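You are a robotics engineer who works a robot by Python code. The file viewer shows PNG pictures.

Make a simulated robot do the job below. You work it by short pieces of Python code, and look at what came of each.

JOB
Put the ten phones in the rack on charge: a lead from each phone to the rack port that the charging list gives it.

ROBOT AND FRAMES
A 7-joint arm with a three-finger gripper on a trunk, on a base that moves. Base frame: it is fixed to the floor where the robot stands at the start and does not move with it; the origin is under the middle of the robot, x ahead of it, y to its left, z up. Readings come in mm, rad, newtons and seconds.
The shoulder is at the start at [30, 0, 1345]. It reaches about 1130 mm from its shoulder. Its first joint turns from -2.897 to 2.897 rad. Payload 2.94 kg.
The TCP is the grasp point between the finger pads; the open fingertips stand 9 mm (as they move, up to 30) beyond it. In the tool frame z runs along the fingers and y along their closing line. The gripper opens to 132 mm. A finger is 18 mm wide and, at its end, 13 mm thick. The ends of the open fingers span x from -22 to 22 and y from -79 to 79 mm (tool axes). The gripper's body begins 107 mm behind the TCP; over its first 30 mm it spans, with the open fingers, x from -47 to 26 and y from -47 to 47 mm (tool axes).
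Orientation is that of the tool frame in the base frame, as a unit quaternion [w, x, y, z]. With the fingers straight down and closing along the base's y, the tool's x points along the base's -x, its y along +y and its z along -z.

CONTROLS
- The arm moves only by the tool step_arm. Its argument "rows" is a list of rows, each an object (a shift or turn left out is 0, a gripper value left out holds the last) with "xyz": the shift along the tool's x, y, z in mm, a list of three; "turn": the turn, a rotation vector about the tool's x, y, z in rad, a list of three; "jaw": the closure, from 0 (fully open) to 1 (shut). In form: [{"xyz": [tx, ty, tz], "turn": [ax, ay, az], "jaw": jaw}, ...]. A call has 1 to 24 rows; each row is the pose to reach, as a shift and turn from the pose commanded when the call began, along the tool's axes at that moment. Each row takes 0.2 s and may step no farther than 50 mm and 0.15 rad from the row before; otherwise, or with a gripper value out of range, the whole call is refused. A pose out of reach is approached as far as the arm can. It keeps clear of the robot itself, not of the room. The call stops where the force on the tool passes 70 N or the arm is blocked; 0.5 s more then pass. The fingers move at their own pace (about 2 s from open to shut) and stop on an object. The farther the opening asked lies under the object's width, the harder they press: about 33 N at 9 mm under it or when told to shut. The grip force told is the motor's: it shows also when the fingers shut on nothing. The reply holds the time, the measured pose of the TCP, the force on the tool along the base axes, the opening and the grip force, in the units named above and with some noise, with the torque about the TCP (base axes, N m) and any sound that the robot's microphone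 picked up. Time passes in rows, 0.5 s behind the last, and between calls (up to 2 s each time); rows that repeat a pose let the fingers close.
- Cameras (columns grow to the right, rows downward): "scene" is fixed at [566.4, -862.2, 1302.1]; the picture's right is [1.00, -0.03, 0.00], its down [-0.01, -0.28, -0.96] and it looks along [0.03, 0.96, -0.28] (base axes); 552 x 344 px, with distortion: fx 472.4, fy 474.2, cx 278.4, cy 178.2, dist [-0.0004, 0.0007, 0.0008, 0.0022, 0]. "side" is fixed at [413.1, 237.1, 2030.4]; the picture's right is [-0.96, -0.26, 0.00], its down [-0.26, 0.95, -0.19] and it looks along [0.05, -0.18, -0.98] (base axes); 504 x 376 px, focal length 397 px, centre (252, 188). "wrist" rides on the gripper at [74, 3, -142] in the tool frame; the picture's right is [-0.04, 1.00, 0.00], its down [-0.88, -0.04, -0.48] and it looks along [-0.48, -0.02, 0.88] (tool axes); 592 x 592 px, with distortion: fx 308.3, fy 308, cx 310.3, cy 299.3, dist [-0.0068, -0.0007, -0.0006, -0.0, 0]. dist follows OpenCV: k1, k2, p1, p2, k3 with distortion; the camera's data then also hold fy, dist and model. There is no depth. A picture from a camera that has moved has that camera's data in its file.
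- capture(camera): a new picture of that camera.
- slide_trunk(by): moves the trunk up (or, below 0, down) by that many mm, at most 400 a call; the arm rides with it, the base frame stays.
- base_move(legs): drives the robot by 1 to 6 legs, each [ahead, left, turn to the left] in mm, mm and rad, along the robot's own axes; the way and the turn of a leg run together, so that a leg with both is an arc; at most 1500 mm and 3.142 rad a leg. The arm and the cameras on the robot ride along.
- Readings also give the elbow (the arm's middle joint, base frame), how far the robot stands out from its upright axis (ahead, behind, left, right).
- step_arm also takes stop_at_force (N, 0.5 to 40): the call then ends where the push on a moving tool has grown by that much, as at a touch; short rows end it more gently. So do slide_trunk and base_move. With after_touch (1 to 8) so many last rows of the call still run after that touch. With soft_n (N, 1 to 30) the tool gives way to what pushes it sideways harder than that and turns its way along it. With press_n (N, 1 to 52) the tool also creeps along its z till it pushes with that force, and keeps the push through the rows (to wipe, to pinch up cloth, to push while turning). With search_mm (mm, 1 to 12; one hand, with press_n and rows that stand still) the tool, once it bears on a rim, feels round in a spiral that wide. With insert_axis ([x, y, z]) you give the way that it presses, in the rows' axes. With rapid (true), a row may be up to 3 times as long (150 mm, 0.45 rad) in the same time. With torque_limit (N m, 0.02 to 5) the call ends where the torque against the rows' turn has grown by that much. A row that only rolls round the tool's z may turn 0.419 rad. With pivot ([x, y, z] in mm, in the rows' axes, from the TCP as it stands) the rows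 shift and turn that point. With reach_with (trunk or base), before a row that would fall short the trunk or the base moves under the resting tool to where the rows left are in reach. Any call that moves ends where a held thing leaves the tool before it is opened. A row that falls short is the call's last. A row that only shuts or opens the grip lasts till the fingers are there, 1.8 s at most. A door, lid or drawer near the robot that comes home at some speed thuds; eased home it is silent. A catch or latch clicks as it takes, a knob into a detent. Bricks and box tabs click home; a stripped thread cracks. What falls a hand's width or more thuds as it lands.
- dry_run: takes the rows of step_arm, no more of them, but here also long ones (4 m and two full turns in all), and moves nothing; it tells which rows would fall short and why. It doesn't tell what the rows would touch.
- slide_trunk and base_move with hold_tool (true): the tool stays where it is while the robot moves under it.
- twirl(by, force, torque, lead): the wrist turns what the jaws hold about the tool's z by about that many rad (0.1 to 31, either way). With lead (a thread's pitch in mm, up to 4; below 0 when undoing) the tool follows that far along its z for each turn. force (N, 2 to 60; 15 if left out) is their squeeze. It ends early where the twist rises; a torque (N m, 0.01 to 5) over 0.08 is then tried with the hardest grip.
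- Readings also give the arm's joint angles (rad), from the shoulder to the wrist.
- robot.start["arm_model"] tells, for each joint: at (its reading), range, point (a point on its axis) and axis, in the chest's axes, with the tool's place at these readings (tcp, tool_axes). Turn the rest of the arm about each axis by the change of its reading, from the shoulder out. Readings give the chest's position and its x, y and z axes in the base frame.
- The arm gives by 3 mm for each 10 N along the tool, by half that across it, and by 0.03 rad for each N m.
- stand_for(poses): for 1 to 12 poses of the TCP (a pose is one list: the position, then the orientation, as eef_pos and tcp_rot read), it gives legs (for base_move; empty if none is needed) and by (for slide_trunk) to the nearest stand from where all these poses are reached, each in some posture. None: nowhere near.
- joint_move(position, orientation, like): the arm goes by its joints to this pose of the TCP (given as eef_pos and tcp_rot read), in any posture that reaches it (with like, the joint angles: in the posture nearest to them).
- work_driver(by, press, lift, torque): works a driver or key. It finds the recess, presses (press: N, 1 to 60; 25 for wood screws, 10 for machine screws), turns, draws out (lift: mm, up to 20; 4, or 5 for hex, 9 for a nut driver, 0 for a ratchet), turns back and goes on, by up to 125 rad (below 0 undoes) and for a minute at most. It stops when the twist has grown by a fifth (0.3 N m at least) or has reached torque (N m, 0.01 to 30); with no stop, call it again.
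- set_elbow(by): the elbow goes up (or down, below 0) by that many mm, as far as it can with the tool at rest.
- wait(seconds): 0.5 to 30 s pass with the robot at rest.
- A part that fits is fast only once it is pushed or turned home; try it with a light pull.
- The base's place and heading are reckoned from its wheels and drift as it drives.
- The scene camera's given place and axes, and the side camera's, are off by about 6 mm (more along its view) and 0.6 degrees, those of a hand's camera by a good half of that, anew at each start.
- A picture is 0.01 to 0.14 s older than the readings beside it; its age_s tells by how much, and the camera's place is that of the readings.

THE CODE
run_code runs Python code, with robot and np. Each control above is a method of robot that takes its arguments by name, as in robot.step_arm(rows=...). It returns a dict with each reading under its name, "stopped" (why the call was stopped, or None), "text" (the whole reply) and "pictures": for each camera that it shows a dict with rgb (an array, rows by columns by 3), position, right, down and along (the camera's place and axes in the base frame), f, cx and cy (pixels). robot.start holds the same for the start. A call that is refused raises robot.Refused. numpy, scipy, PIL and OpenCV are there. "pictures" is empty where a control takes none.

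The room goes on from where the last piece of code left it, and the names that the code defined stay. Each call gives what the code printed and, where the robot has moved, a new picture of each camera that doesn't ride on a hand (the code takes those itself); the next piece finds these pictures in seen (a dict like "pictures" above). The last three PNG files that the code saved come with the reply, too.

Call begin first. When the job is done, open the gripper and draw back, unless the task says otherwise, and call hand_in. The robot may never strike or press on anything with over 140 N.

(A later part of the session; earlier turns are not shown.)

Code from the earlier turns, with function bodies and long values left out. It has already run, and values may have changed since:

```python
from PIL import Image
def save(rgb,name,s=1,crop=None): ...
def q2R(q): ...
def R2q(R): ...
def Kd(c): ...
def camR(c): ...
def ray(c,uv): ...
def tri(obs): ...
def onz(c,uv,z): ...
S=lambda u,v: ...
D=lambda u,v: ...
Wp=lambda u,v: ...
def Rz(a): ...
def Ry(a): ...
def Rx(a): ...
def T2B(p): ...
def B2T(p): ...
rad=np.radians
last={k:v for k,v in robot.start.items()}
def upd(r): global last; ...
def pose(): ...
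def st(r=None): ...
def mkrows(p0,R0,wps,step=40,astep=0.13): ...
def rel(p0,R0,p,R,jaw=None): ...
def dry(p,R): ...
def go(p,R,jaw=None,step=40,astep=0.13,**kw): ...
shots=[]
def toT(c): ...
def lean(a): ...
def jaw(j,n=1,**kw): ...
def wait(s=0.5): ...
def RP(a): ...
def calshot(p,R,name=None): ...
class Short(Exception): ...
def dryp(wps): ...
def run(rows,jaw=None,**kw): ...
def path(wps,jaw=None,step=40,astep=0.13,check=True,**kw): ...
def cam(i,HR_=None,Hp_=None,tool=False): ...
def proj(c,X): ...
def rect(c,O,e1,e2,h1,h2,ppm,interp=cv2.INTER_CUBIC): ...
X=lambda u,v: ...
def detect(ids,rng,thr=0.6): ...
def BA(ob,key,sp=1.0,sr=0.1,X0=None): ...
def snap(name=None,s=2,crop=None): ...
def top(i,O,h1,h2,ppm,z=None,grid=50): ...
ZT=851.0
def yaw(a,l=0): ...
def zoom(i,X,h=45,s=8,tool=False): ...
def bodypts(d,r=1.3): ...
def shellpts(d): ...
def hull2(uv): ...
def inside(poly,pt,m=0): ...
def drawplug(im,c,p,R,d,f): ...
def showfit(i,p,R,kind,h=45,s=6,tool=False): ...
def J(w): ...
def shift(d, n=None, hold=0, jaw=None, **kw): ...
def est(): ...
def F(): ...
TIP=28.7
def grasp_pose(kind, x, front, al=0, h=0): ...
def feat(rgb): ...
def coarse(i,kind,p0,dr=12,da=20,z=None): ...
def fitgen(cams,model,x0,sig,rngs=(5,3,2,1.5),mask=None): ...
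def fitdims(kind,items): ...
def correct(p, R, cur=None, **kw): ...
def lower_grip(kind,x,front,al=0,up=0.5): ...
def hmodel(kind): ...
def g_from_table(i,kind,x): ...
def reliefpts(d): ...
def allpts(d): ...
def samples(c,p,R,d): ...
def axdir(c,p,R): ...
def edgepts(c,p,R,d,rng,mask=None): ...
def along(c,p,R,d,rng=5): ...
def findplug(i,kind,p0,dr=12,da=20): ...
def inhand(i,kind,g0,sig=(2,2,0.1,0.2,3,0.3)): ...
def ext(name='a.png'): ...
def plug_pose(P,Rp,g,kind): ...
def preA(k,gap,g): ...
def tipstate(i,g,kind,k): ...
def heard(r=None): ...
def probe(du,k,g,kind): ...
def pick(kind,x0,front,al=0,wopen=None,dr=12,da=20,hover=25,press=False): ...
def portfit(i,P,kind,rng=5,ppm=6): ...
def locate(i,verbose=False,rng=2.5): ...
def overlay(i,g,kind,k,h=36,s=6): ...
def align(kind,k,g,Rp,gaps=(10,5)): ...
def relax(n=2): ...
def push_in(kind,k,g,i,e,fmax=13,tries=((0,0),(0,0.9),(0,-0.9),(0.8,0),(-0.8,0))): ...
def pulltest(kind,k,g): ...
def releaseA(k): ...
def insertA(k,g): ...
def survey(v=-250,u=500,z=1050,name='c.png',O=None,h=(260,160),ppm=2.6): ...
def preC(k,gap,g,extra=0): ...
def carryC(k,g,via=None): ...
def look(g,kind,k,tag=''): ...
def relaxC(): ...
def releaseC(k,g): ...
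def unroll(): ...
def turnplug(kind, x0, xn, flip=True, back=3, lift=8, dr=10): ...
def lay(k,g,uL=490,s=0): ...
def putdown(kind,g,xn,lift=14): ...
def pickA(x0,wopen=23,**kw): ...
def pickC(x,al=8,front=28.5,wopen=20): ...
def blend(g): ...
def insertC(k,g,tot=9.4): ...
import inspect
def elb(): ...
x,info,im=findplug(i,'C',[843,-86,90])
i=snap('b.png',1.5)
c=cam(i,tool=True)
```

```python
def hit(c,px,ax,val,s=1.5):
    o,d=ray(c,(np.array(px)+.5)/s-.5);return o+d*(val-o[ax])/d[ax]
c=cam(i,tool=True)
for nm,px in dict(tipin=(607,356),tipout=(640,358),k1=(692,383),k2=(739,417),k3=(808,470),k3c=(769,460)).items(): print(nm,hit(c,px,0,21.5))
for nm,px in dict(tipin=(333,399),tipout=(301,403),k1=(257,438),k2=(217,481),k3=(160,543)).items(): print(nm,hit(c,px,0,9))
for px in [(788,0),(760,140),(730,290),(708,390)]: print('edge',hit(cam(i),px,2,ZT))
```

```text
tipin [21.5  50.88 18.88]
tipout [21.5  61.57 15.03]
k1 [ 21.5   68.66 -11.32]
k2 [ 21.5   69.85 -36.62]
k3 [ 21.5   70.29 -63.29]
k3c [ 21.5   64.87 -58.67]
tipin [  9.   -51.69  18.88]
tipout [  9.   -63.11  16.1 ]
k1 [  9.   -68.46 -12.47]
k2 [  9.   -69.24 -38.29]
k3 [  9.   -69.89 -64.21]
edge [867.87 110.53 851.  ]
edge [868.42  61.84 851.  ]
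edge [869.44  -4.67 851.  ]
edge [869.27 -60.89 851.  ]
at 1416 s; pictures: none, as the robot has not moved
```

```python
for px in [(655,672),(630,672),(621,575),(296,580),(590,494),(328,503)]: print('rack',hit(cam(i),px,1,-128))
go([770,-40,905],yaw(-90),step=15,stop_at_force=3);st()
go([787,-60,892],yaw(-90),step=6,stop_at_force=3);wait(.5);st()
p,R,i=est();print(p);save(shots[i]['rgb'],'b.png',1.5);ext('a.png')
for px in [(788,0),(760,140)]: pass
```

```text
rack [ 800.33 -128.    983.71]
rack [ 790.37 -128.    983.31]
rack [ 802.99 -128.    928.79]
rack [ 635.08 -128.    923.9 ]
rack [ 804.93 -128.    855.35]
rack [ 633.9 -128.   853.9]
t 1419.0 p [768.93 -39.24 906.3 ] z [ 0.  0. -1.] x [0. 1. 0.] F [0.32 1.38 0.3 ] w 99.9 gf 0.0 stop None q [-0.33  0.75  0.59  0.88  0.    0.91  1.53]
t 1421.5 p [788.02 -59.47 892.9 ] z [ 0.  0. -1.] x [-0.01  1.    0.  ] F [0.12 1.13 1.  ] w 99.9 gf 0.1 stop None q [-0.3   0.84  0.55  0.81  0.    0.94  1.5 ]
[788.53 -60.54 893.29]
at 1422 s; pictures: scene, side, b.png, a.png
```

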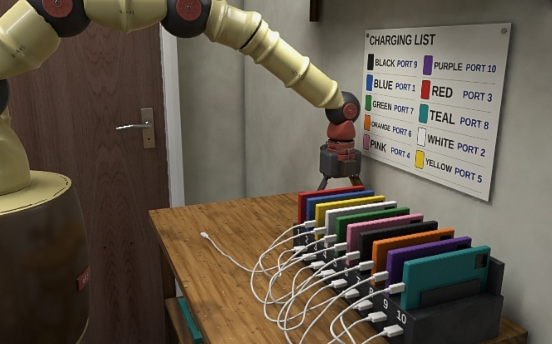

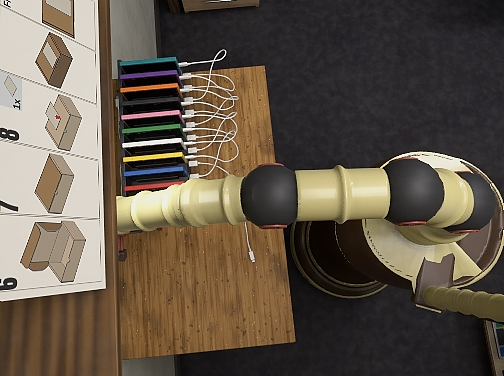

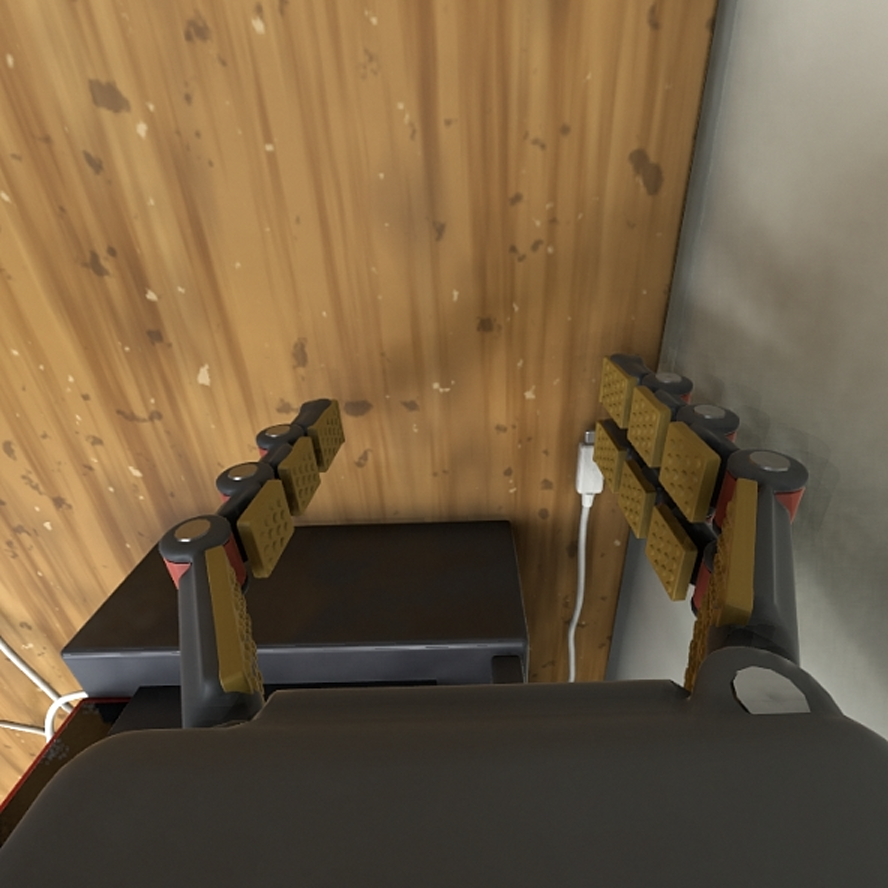

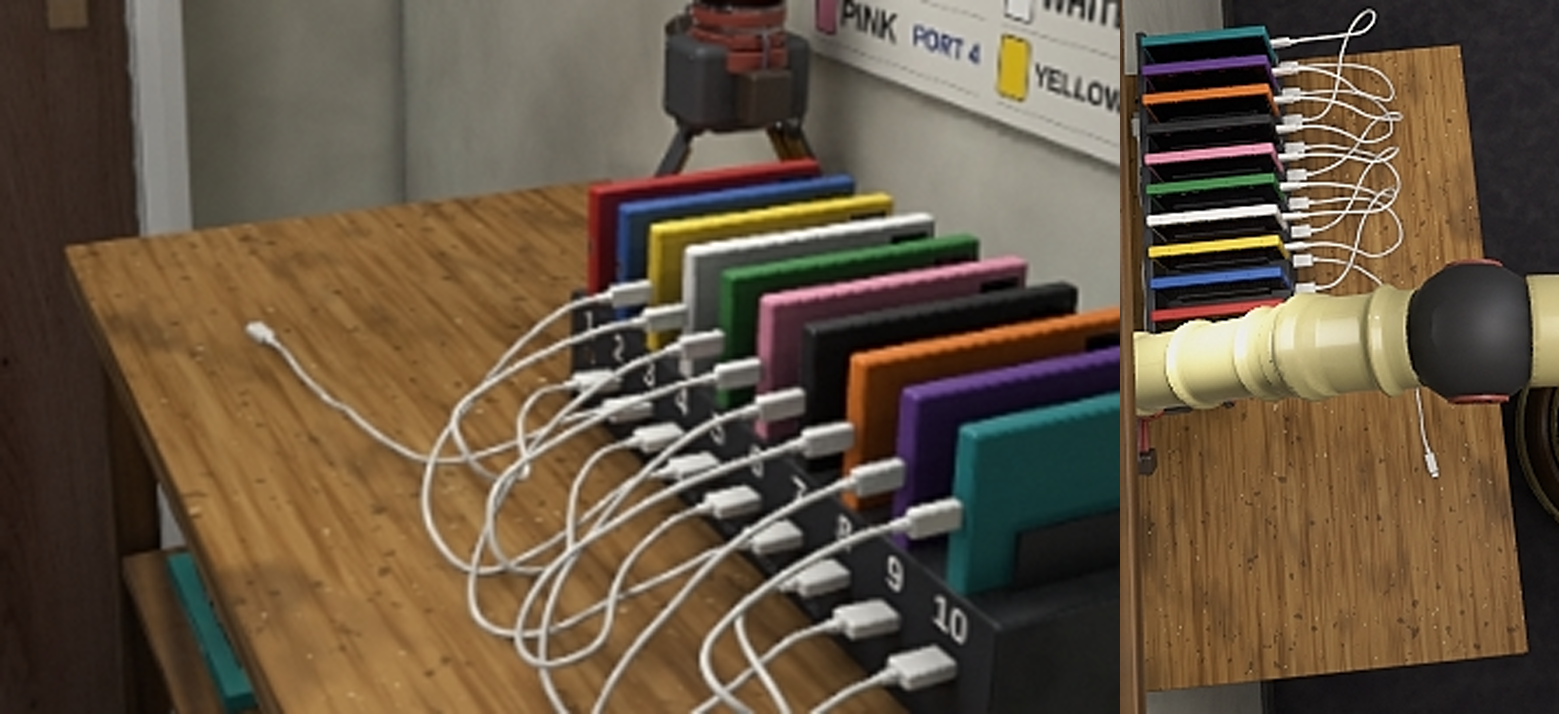

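```python
for px in [(577,492),(603,492),(578,445)]: print('plug',hit(cam(i),px,2,ZT+5))
for px in [(716,10),(690,200),(665,330),(620,600)]: print('edge',hit(cam(i),px,2,ZT))
correct(np.array([789.5,-77.5,883]),yaw(-90),stop_at_force=3);st()
if last['stopped']: raise Short('touch')
r=shift([0,0,-9],18,stop_at_force=2);st()
p,R,i=est();print(p,F());save(shots[i]['rgb'],'b.png',4,(330,210,520,400))
```

```text
plug [ 837.97 -110.3   856.  ]
plug [ 850.28 -110.78  856.  ]
plug [836.43 -85.08 856.  ]
edge [868.31  62.08 851.  ]
edge [870.07  10.39 851.  ]
edge [868.86 -36.14 851.  ]
edge [ 869.25 -187.51  851.  ]
t 1422.7 p [788.93 -77.4  882.7 ] z [-0. -0. -1.] x [ 0.01  1.   -0.  ] F [ 0.63 -0.03  0.3 ] w 99.9 gf 0.0 stop None q [-0.28  0.86  0.54  0.79  0.    0.94  1.48]
t 1425.0 p [788.26 -76.93 879.9 ] z [-0. -0. -1.] x [ 0.01  1.   -0.  ] F [0.27 0.43 0.1 ] w 99.9 gf 0.0 stop stopped in row 9: the force on the tool changed by as much as was asked; the commanded pose now lies on the row's line, as far along as the tool got q [-0.28  0.87  0.55  0.79  0.    0.93  1.49]
[789.18 -77.81 879.84] [0.27 0.43 0.1 ]
at 1425 s; pictures: scene, side, b.png
```

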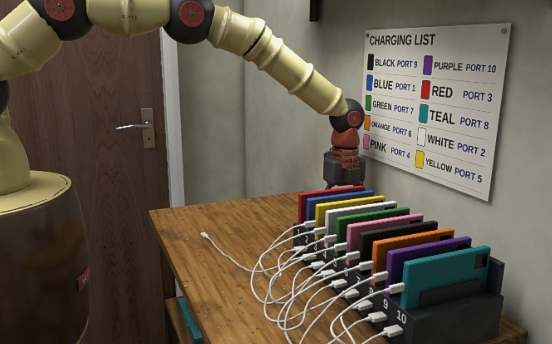

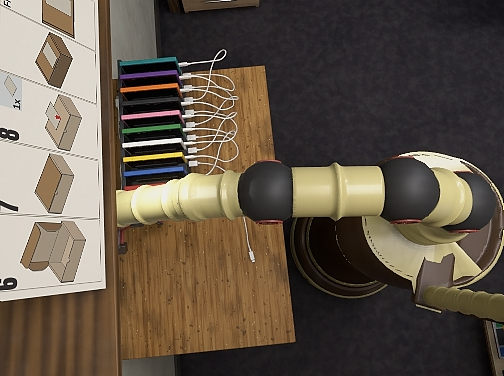

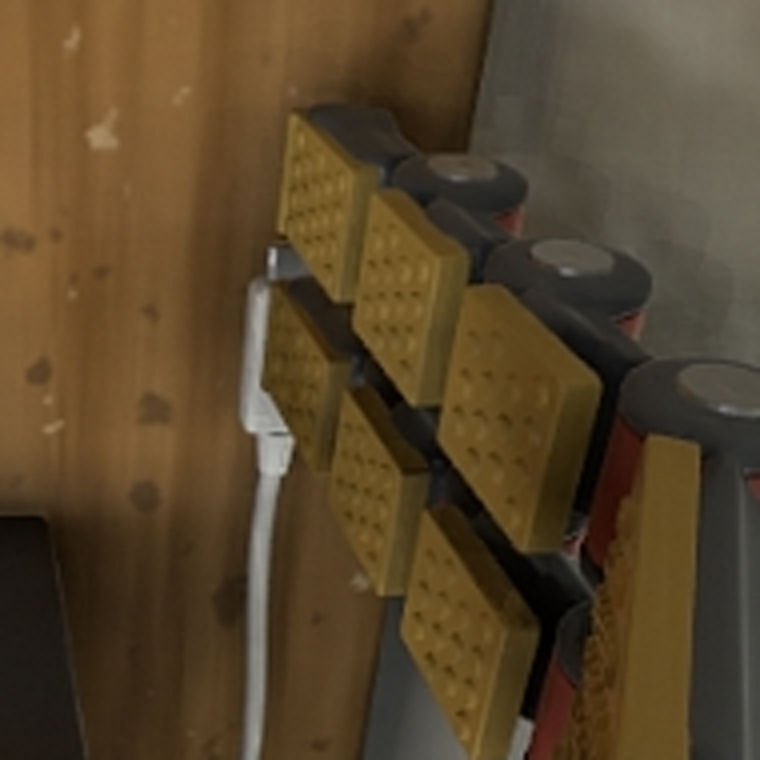

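```python
r=shift([0,0,-3],6,stop_at_force=3.5);st()
r=shift([0,0,0],1,hold=3,press_n=4);st()
r=shift([-15,6,0],6,press_n=4);st()
p,R,i=est();print(p,F());save(shots[i]['rgb'],'b.png',4,(330,210,520,400))
```

```text
t 1426.4 p [788.84 -78.76 878.8 ] z [ 0. -0. -1.] x [ 0.  1. -0.] F [0.46 0.36 3.1 ] w 100.1 gf 1.1 stop None q [-0.28  0.87  0.55  0.79  0.    0.93  1.49]
t 1427.4 p [789.28 -78.72 878.7 ] z [ 0.01 -0.   -1.  ] x [ 0.  1. -0.] F [-0.45 -0.04  4.  ] w 100.1 gf 0.9 stop None q [-0.28  0.87  0.55  0.79  0.    0.93  1.49]
t 1429.1 p [773.16 -72.71 877.9 ] z [ 0.01 -0.   -1.  ] x [ 0.01  1.   -0.  ] F [1.37 0.22 4.3 ] w 100.3 gf 2.6 stop None q [-0.29  0.81  0.59  0.84  0.    0.88  1.49]
[773.67 -72.58 878.42] [1.37 0.22 4.3 ]
at 1429 s; pictures: scene, side, b.png
```

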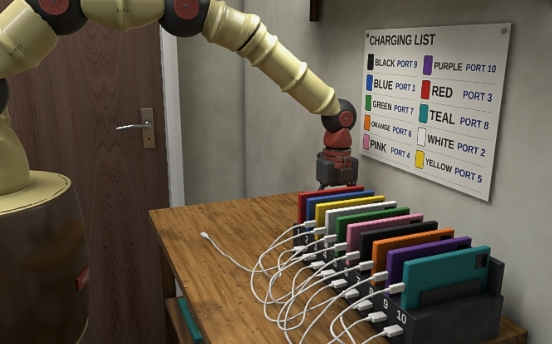

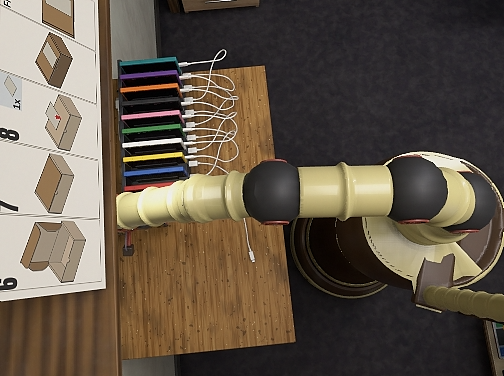

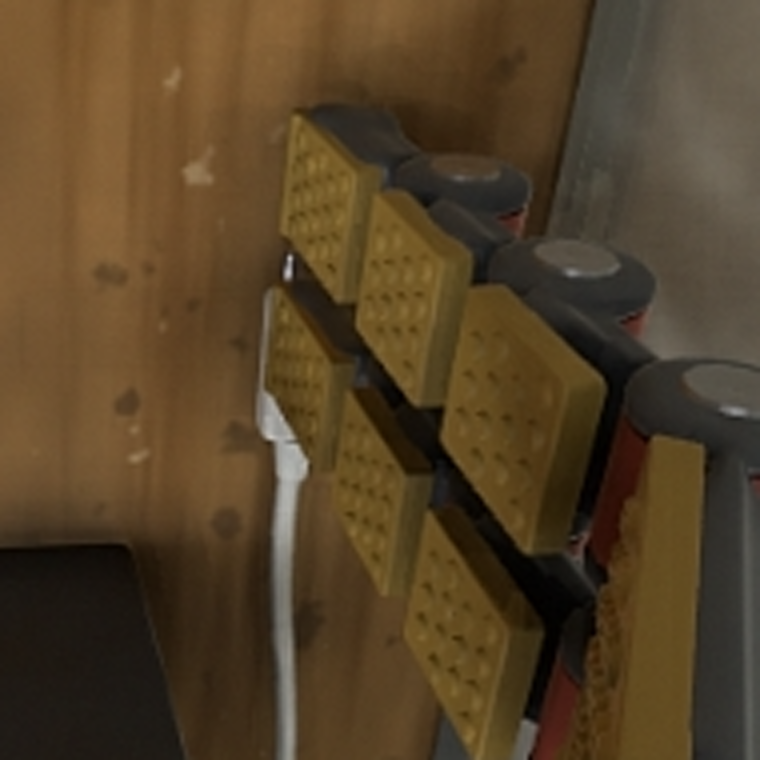

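```python
r=shift([-30,34,0],16,press_n=4);st()
shift([0,0,30],4);go([790,-35,925],yaw(-90),jaw=J(60),step=15);wait(.5)
p,R,i=est();save(shots[i]['rgb'],'b.png',1.5)
x,info,im=findplug(i,'C',[800,-46,95],14,30);print(x,info);Image.fromarray(im).save('a.png')
```

```text
t 1432.8 p [743.33 -38.37 876.4 ] z [-0. -0. -1.] x [ 0.  1. -0.] F [ 0.3  -0.33  1.3 ] w 99.5 gf 0.1 stop None q [-0.33  0.72  0.65  0.94  0.    0.83  1.54]
[808.41 -63.27  95.38] {'n': 65, 'rms': 0.24, 'sc': 0.84}
at 1436 s; pictures: scene, side, b.png, a.png
```

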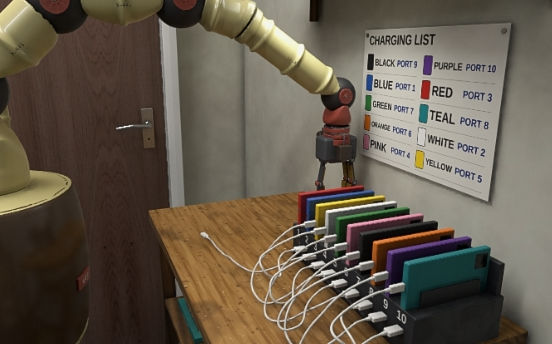

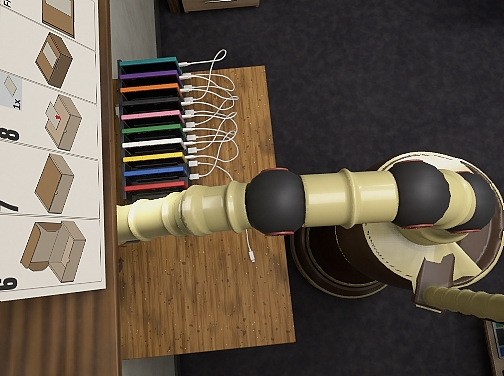

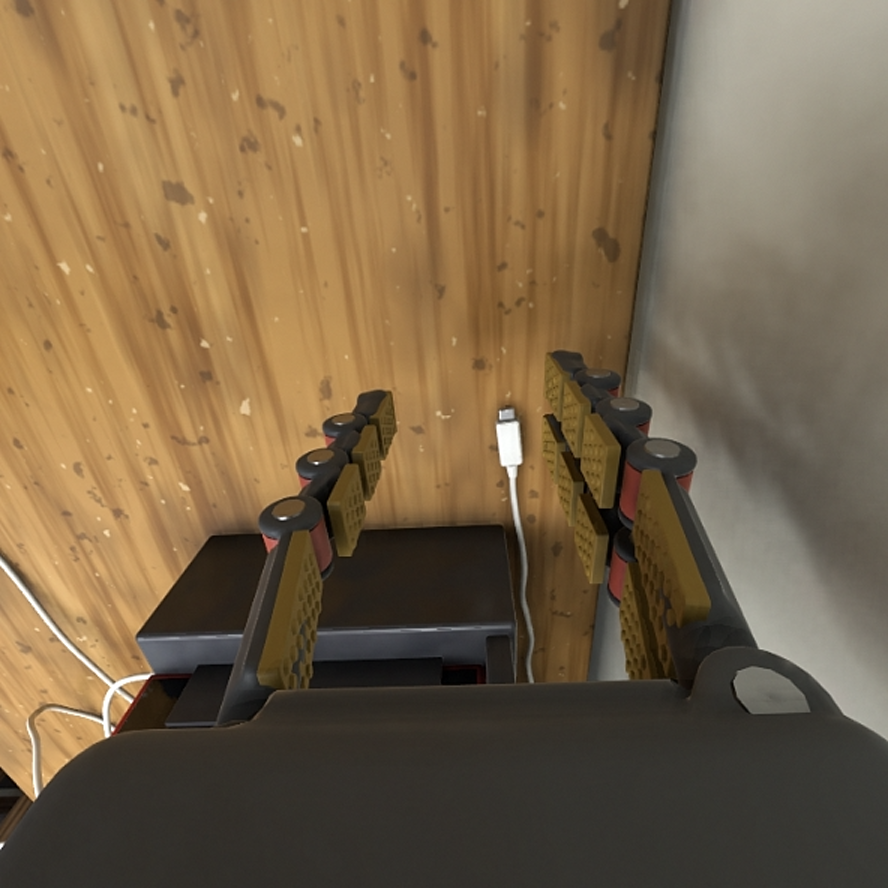

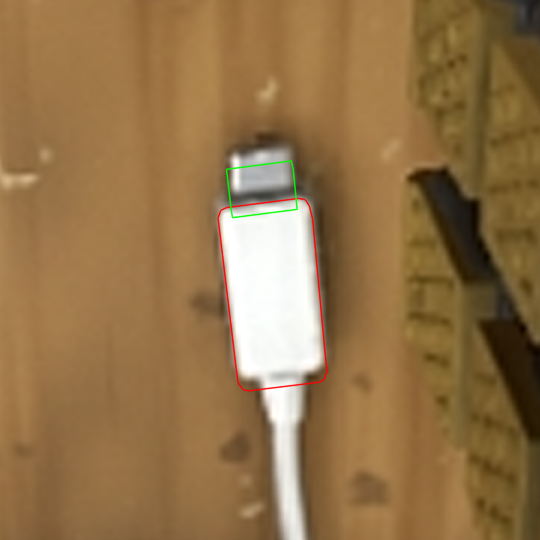

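```python
def tpw(x,h,back=8):
    ax=Rz(rad(x[2]))[:,0];R=Ry(-rad(3))@yaw(x[2]-180)
    return np.array([x[0],x[1],ZT+1.2+h])-ax*back-R[:,2]*TIP,R
go(*tpw(x,25),jaw=J(22),step=8,stop_at_force=3);jaw(J(22));st()
p,R,i=est();x,info,im=findplug(i,'C',x,6,10);print(x,info)
correct(*tpw(x,10),cur=(p,R),stop_at_force=3);st()
correct(*tpw(x,3),stop_at_force=3);st()
r=shift([0,0,-5],10,stop_at_force=2);print('h',est()[0][2]-ZT-TIP);st()
jaw(1);print('w',last['gripper_width']);shift([0,3,10],2);st();snap('b.png',1.5)
```

```text
t 1438.3 p [808.81 -72.   906.4 ] z [ 0.06 -0.   -1.  ] x [-0.1   1.   -0.01] F [1.27 0.8  0.3 ] w 21.7 gf 0.1 stop None q [-0.29  0.84  0.53  0.8   0.    0.92  1.39]
[809.01 -61.76  94.98] {'n': 81, 'rms': 0.22, 'sc': 0.93}
t 1439.6 p [807.25 -69.36 891.  ] z [ 0.05  0.   -1.  ] x [-0.09  1.   -0.  ] F [-0.58  0.44 -0.2 ] w 21.7 gf 0.0 stop None q [-0.29  0.86  0.53  0.79  0.01  0.9   1.4 ]
t 1440.6 p [807.68 -69.63 884.1 ] z [ 0.05 -0.01 -1.  ] x [-0.09  1.   -0.01] F [0.29 0.21 0.3 ] w 21.7 gf 0.0 stop None q [-0.29  0.88  0.53  0.78 -0.    0.9   1.41]
h 0.7040906897969315
t 1442.7 p [808.94 -69.15 879.9 ] z [ 0.05 -0.01 -1.  ] x [-0.09  1.   -0.01] F [-0.17 -1.    1.9 ] w 21.7 gf 0.0 stop stopped in row 8: the force on the tool changed by as much as was asked; the commanded pose now lies on the row's line, as far along as the tool got q [-0.29  0.89  0.52  0.77 -0.    0.9   1.41]
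w 11.9
t 1444.4 p [807.39 -65.12 890.2 ] z [ 0.05 -0.01 -1.  ] x [-0.09  1.   -0.01] F [0.5  0.45 0.5 ] w 11.9 gf 32.1 stop None q [-0.3   0.87  0.52  0.78 -0.    0.91  1.41]
at 1444 s; pictures: scene, side, b.png
```

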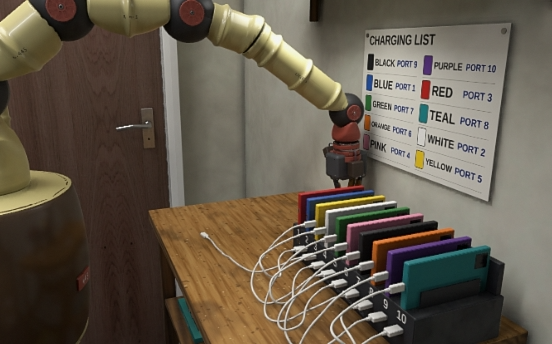

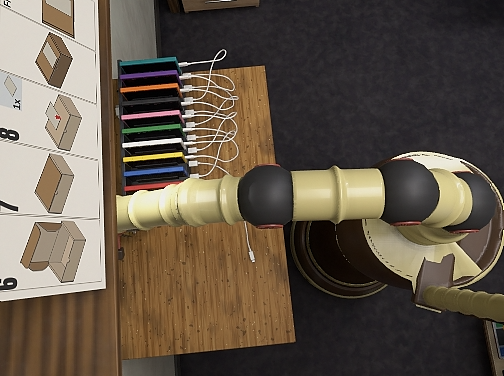

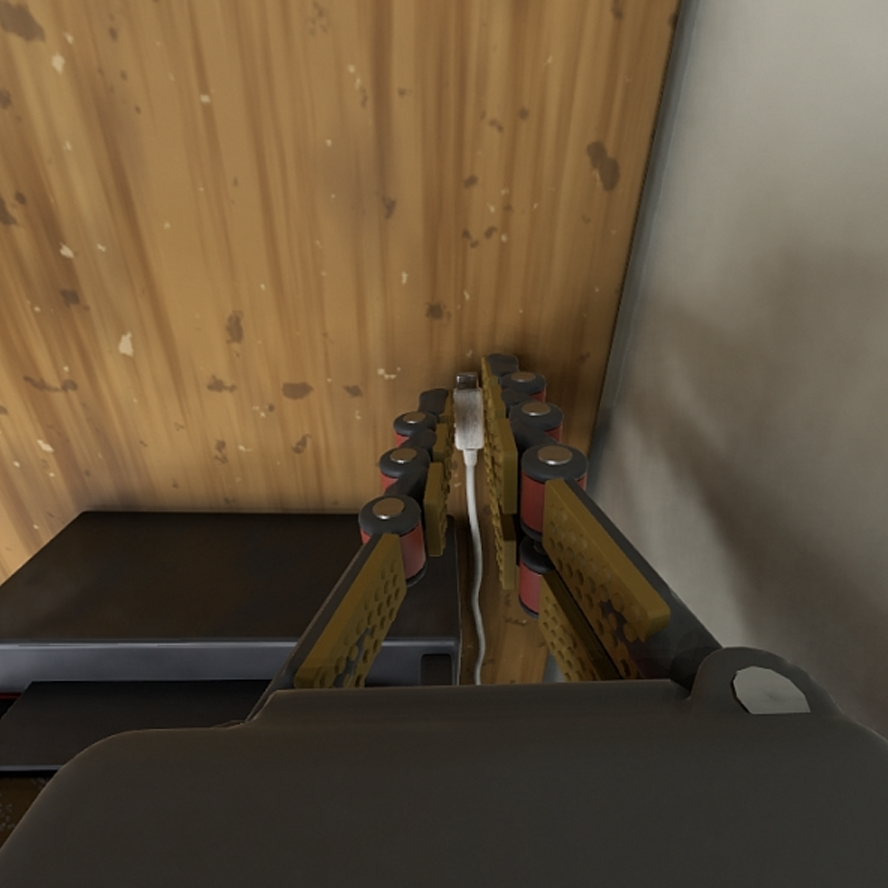

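```python
Rw=Ry(-rad(7))@yaw(-90)
r=path([([809,-20,900],Rw),([809,120,900],Rw)],step=8,stop_at_force=3);st()
if not r['stopped']:
    r=path([([805,275,930],Rw)],step=8,stop_at_force=3);st()
wait(.5);i=snap('b.png',1.5);ext('a.png')
```

```text
t 1452.3 p [808.96 118.95 901.  ] z [ 0.12  0.01 -0.99] x [0.   1.   0.01] F [-0.06  0.67 -0.4 ] w 11.9 gf 32.8 stop None q [-0.54  0.83  0.54  0.82 -0.02  0.83  1.75]
t 1459.3 p [805.09 275.87 928.7 ] z [ 0.12 -0.   -0.99] x [-0.  1. -0.] F [ 0.43 -0.27  0.1 ] w 11.9 gf 33.1 stop None q [-0.74  0.93  0.43  0.71 -0.06  0.94  1.97]
at 1460 s; pictures: scene, side, b.png, a.png
```

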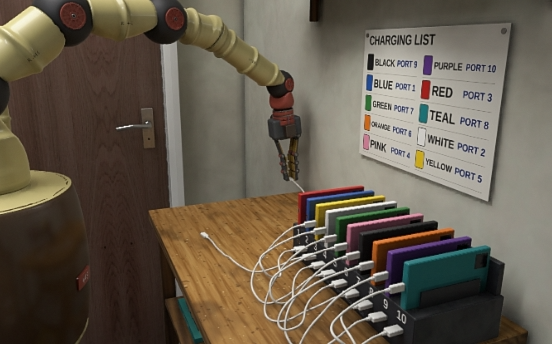

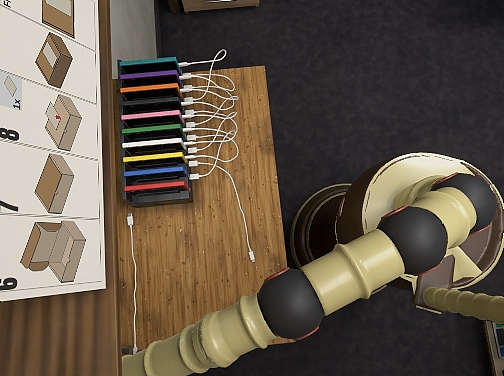

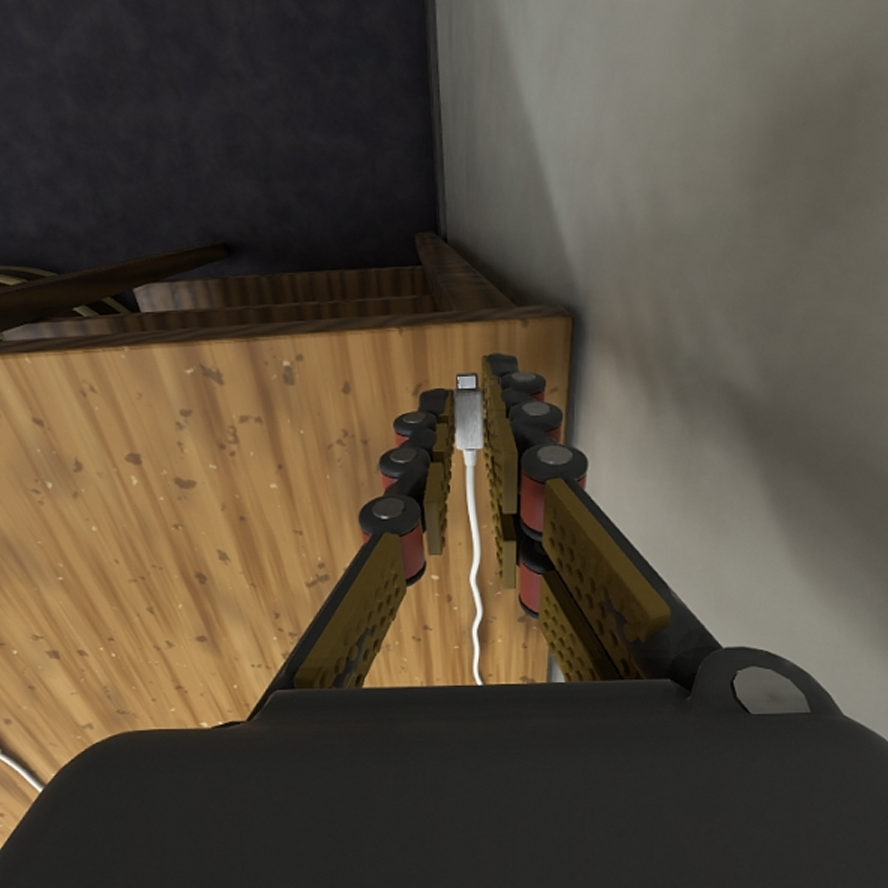

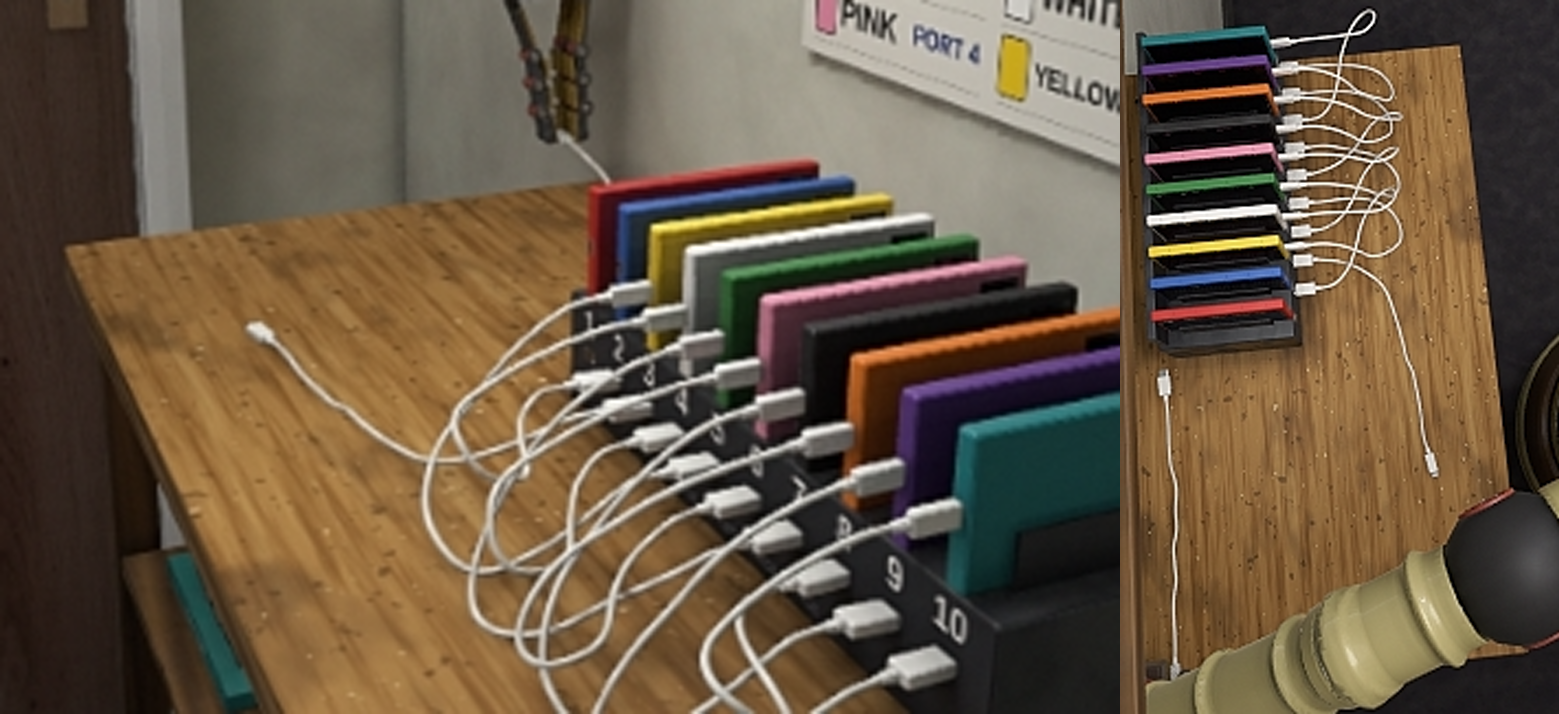

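```python
path([([700,272,915],Ry(-rad(3))@yaw(-70)),([560,268,900],yaw(-48)),([440,255,892],yaw(-35))],step=12,astep=0.06);st()
correct(np.array([440,255,ZT+TIP+4]),yaw(-35),stop_at_force=3);shift([0,0,-6],12,stop_at_force=2);shift([0,0,0.3],1);st()
jaw(J(21));shift([0,0,40],4)
i=survey(100,600,1080,O=[640,110],h=(220,230),ppm=2.3)
```

```text
t 1467.2 p [442.56 255.51 893.3 ] z [ 0.  0. -1.] x [-0.82  0.57 -0.  ] F [ 0.11 -0.26  0.6 ] w 11.9 gf 33.0 stop None q [-0.94  0.19  0.89  1.58  0.    0.46  1.18]
t 1470.7 p [437.13 255.35 880.7 ] z [ 0.  0. -1.] x [-0.82  0.57 -0.  ] F [ 0.08 -0.35  0.1 ] w 11.9 gf 33.1 stop None q [-0.94  0.21  0.91  1.58  0.    0.44  1.19]
at 1476 s; pictures: scene, side, c.png
```

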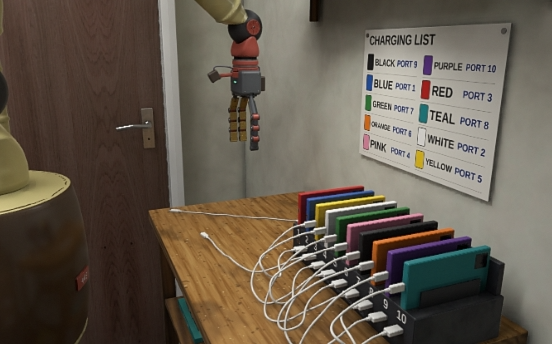

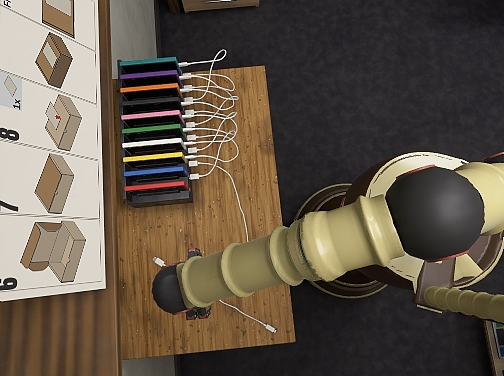

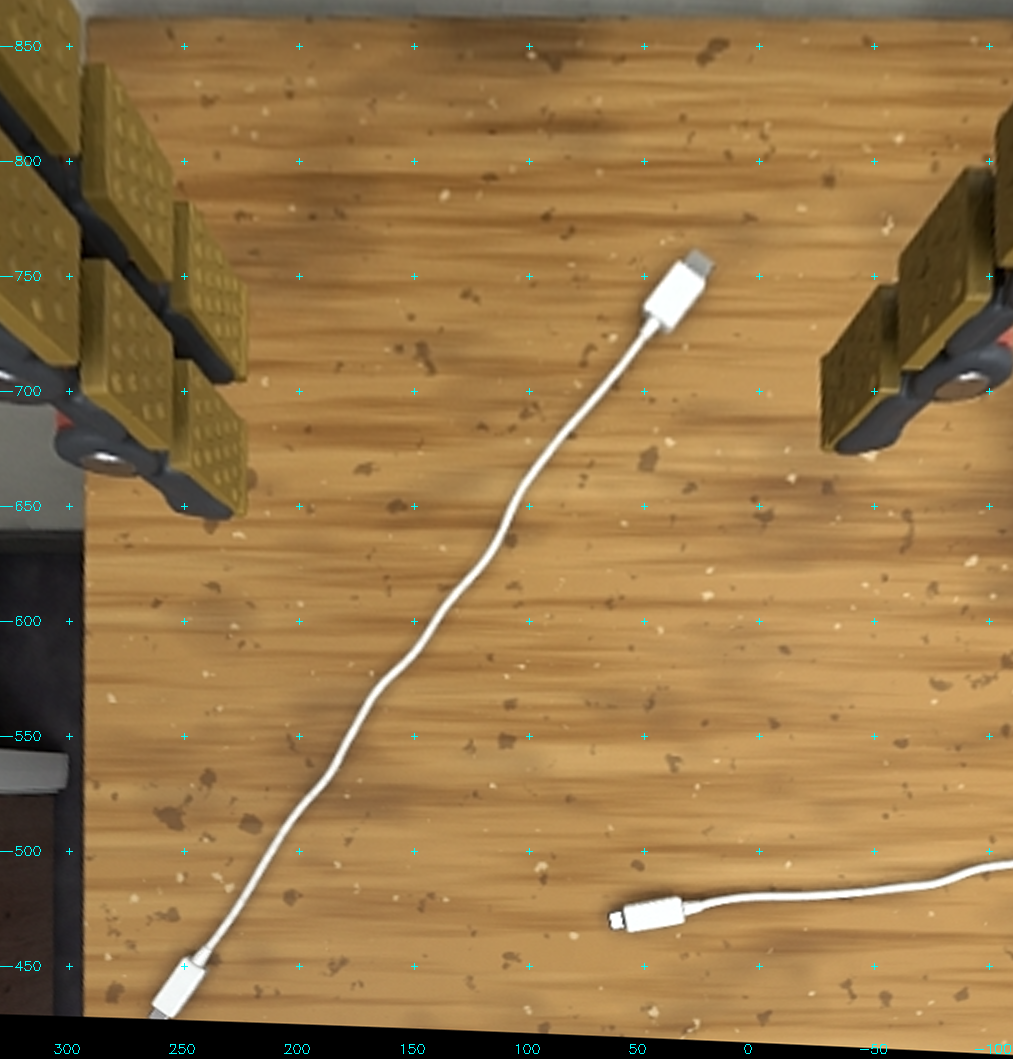

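```python
x,info,im=findplug(i,'A',[752,29,-36]);print(x,info)
go([680,70,1010],yaw(-20),jaw=J(23))
gA=pickA(x);print(gA);st();Image.open('a.png').save('b.png')
path([([720,42,960],yaw(-40)),([640,12,1050],yaw(-55)),([565,3,1100],yaw(-65)),([560,90,1195],yaw(-80)),([562,190,1272],yaw(-90))],step=12,astep=0.08);wait(1.5);st()
i=snap();g,info,im=inhand(i,'A',gA);print(g,info);ext('a.png')
```

```text
[751.12  29.8  -37.19] {'n': 41, 'rms': 0.24, 'sc': 0.81}
hover [752.19  30.58 -37.99] {'n': 88, 'rms': 0.28, 'sc': 0.92}
touch True h -0.3 F [-0.27  0.42  0.1 ] g0 [-25.93  -0.29  24.64   0.12   0.     0.  ] {'n': 104, 'rms': 0.25, 'sc': 0.93}
shut 16.0 [-26.03  -0.6   24.62   0.01  -0.31   0.04] {'n': 104, 'rms': 0.29} [-0.11  0.08  0.13]
lifted 16.0 [-26.05  -0.62  24.61  -0.11  -0.28   0.09] {'n': 104, 'rms': 0.3}
[-26.05  -0.62  24.8   -0.11  -0.28   0.09]
t 1487.2 p [731.97  44.15 890.5 ] z [ 0.  0. -1.] x [-0.79  0.61 -0.  ] F [-0.44 -0.58 -0.7 ] w 16.0 gf 33.1 stop None q [-0.45  0.7   0.59  1.04  0.    0.8   0.74]
t 1499.3 p [ 562.51  191.65 1271.4 ] z [-0.   -0.01 -1.  ] x [-0.    1.   -0.01] F [ 0.17 -0.39 -0.2 ] w 16.0 gf 33.0 stop None q [-0.73  0.06  0.44  1.38 -0.01  1.26  1.93]
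[-25.63  -0.74  24.88  -0.11  -0.74   0.03] {'n': 103, 'rms': 0.36}
at 1500 s; pictures: scene, side, b.png, a.png
```

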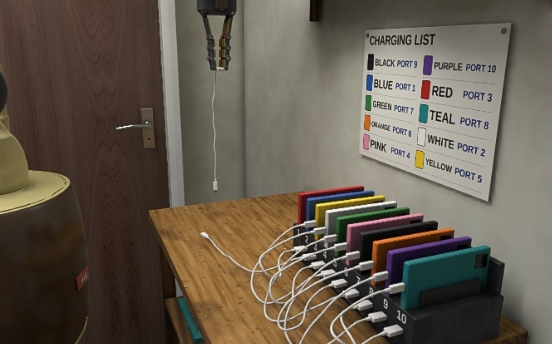

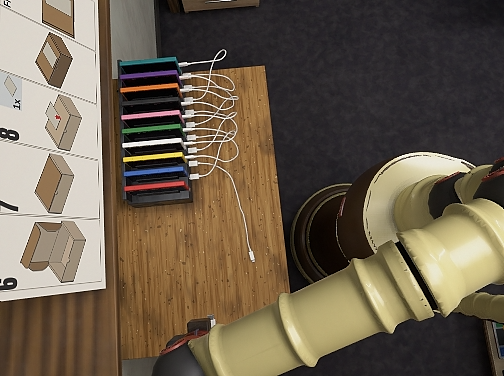

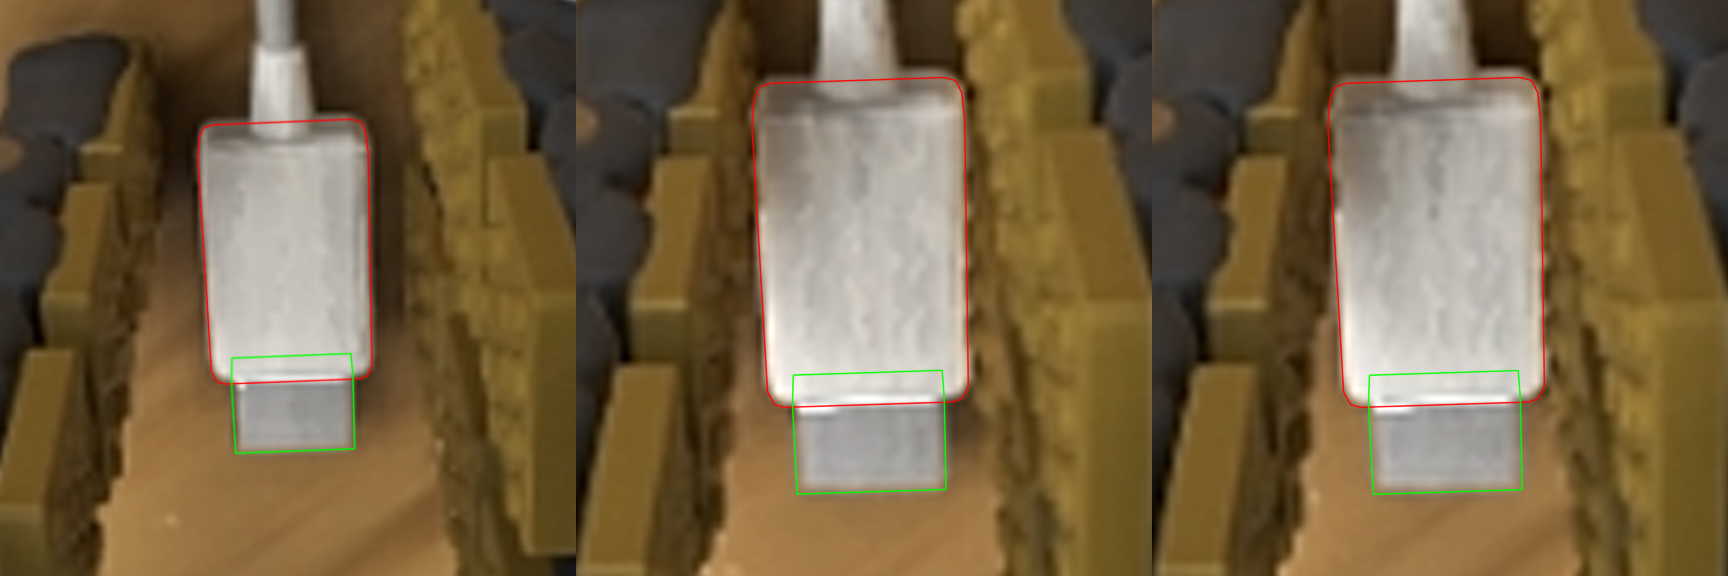

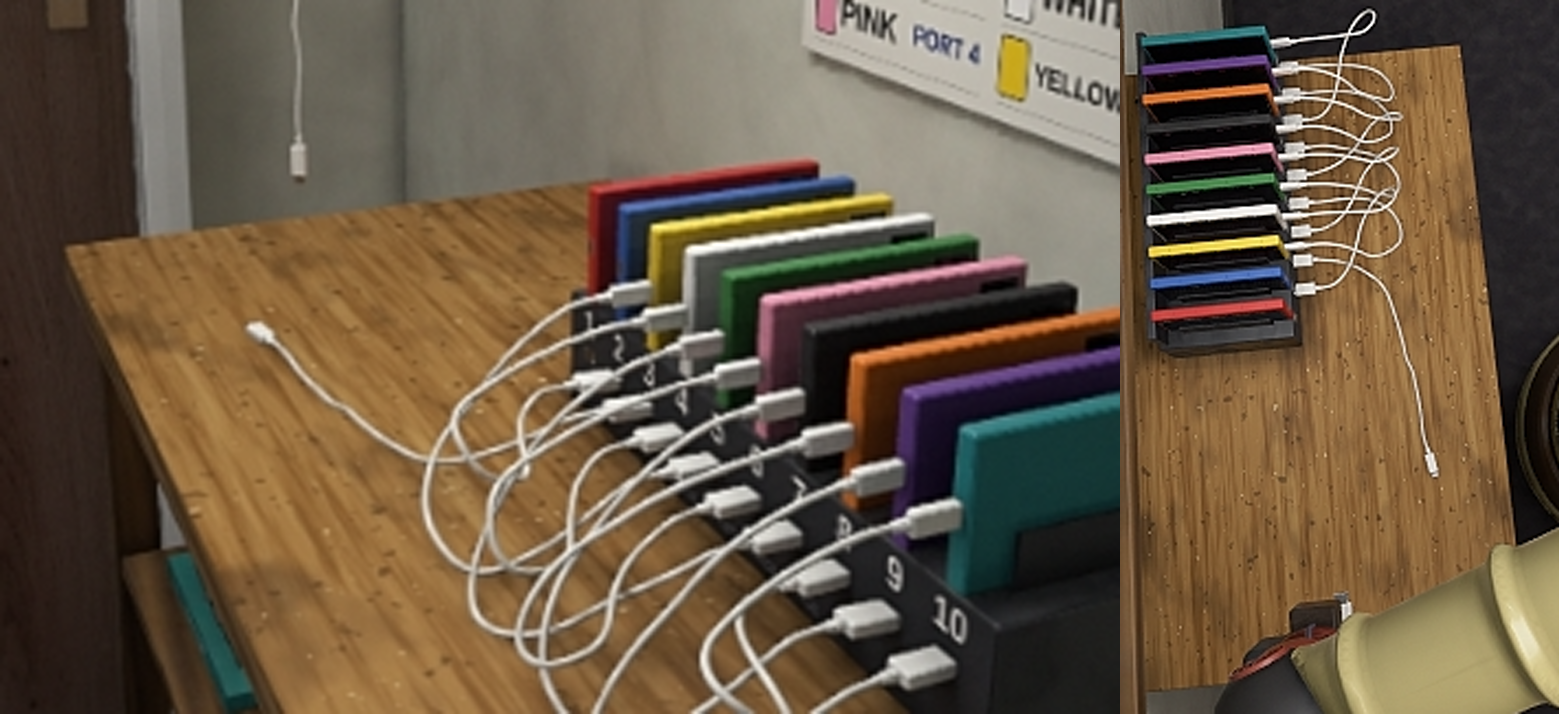

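```python
lay(1,gA,uL=560,s=45);wait(.5);st()
i,e=look(gA,'A',1);save(shots[i]['rgb'],'b.png',1.5);g,info,im=inhand(i,'A',gA);print(g,info);ext('a.png')
```

```text
t 1515.4 p [ 572.7  -155.82  917.2 ] z [-0.01 -0.   -1.  ] x [-1.   -0.01  0.01] F [ 0.13  0.06 -0.3 ] w 16.0 gf 32.6 stop None q [-0.11  0.34  0.74  1.45 -0.01  0.61 -0.27]
 tip [-24.3    1.16   0.43] ang [0.01 0.41 0.31] F [-0.18 -0.02 -0.1 ] M [0.01 0.01 0.  ] A1C1 [] 
[-26.25  -0.73  24.84  -0.26  -0.95   0.15] {'n': 104, 'rms': 0.31}
at 1515 s; pictures: scene, side, b.png, a.png
```

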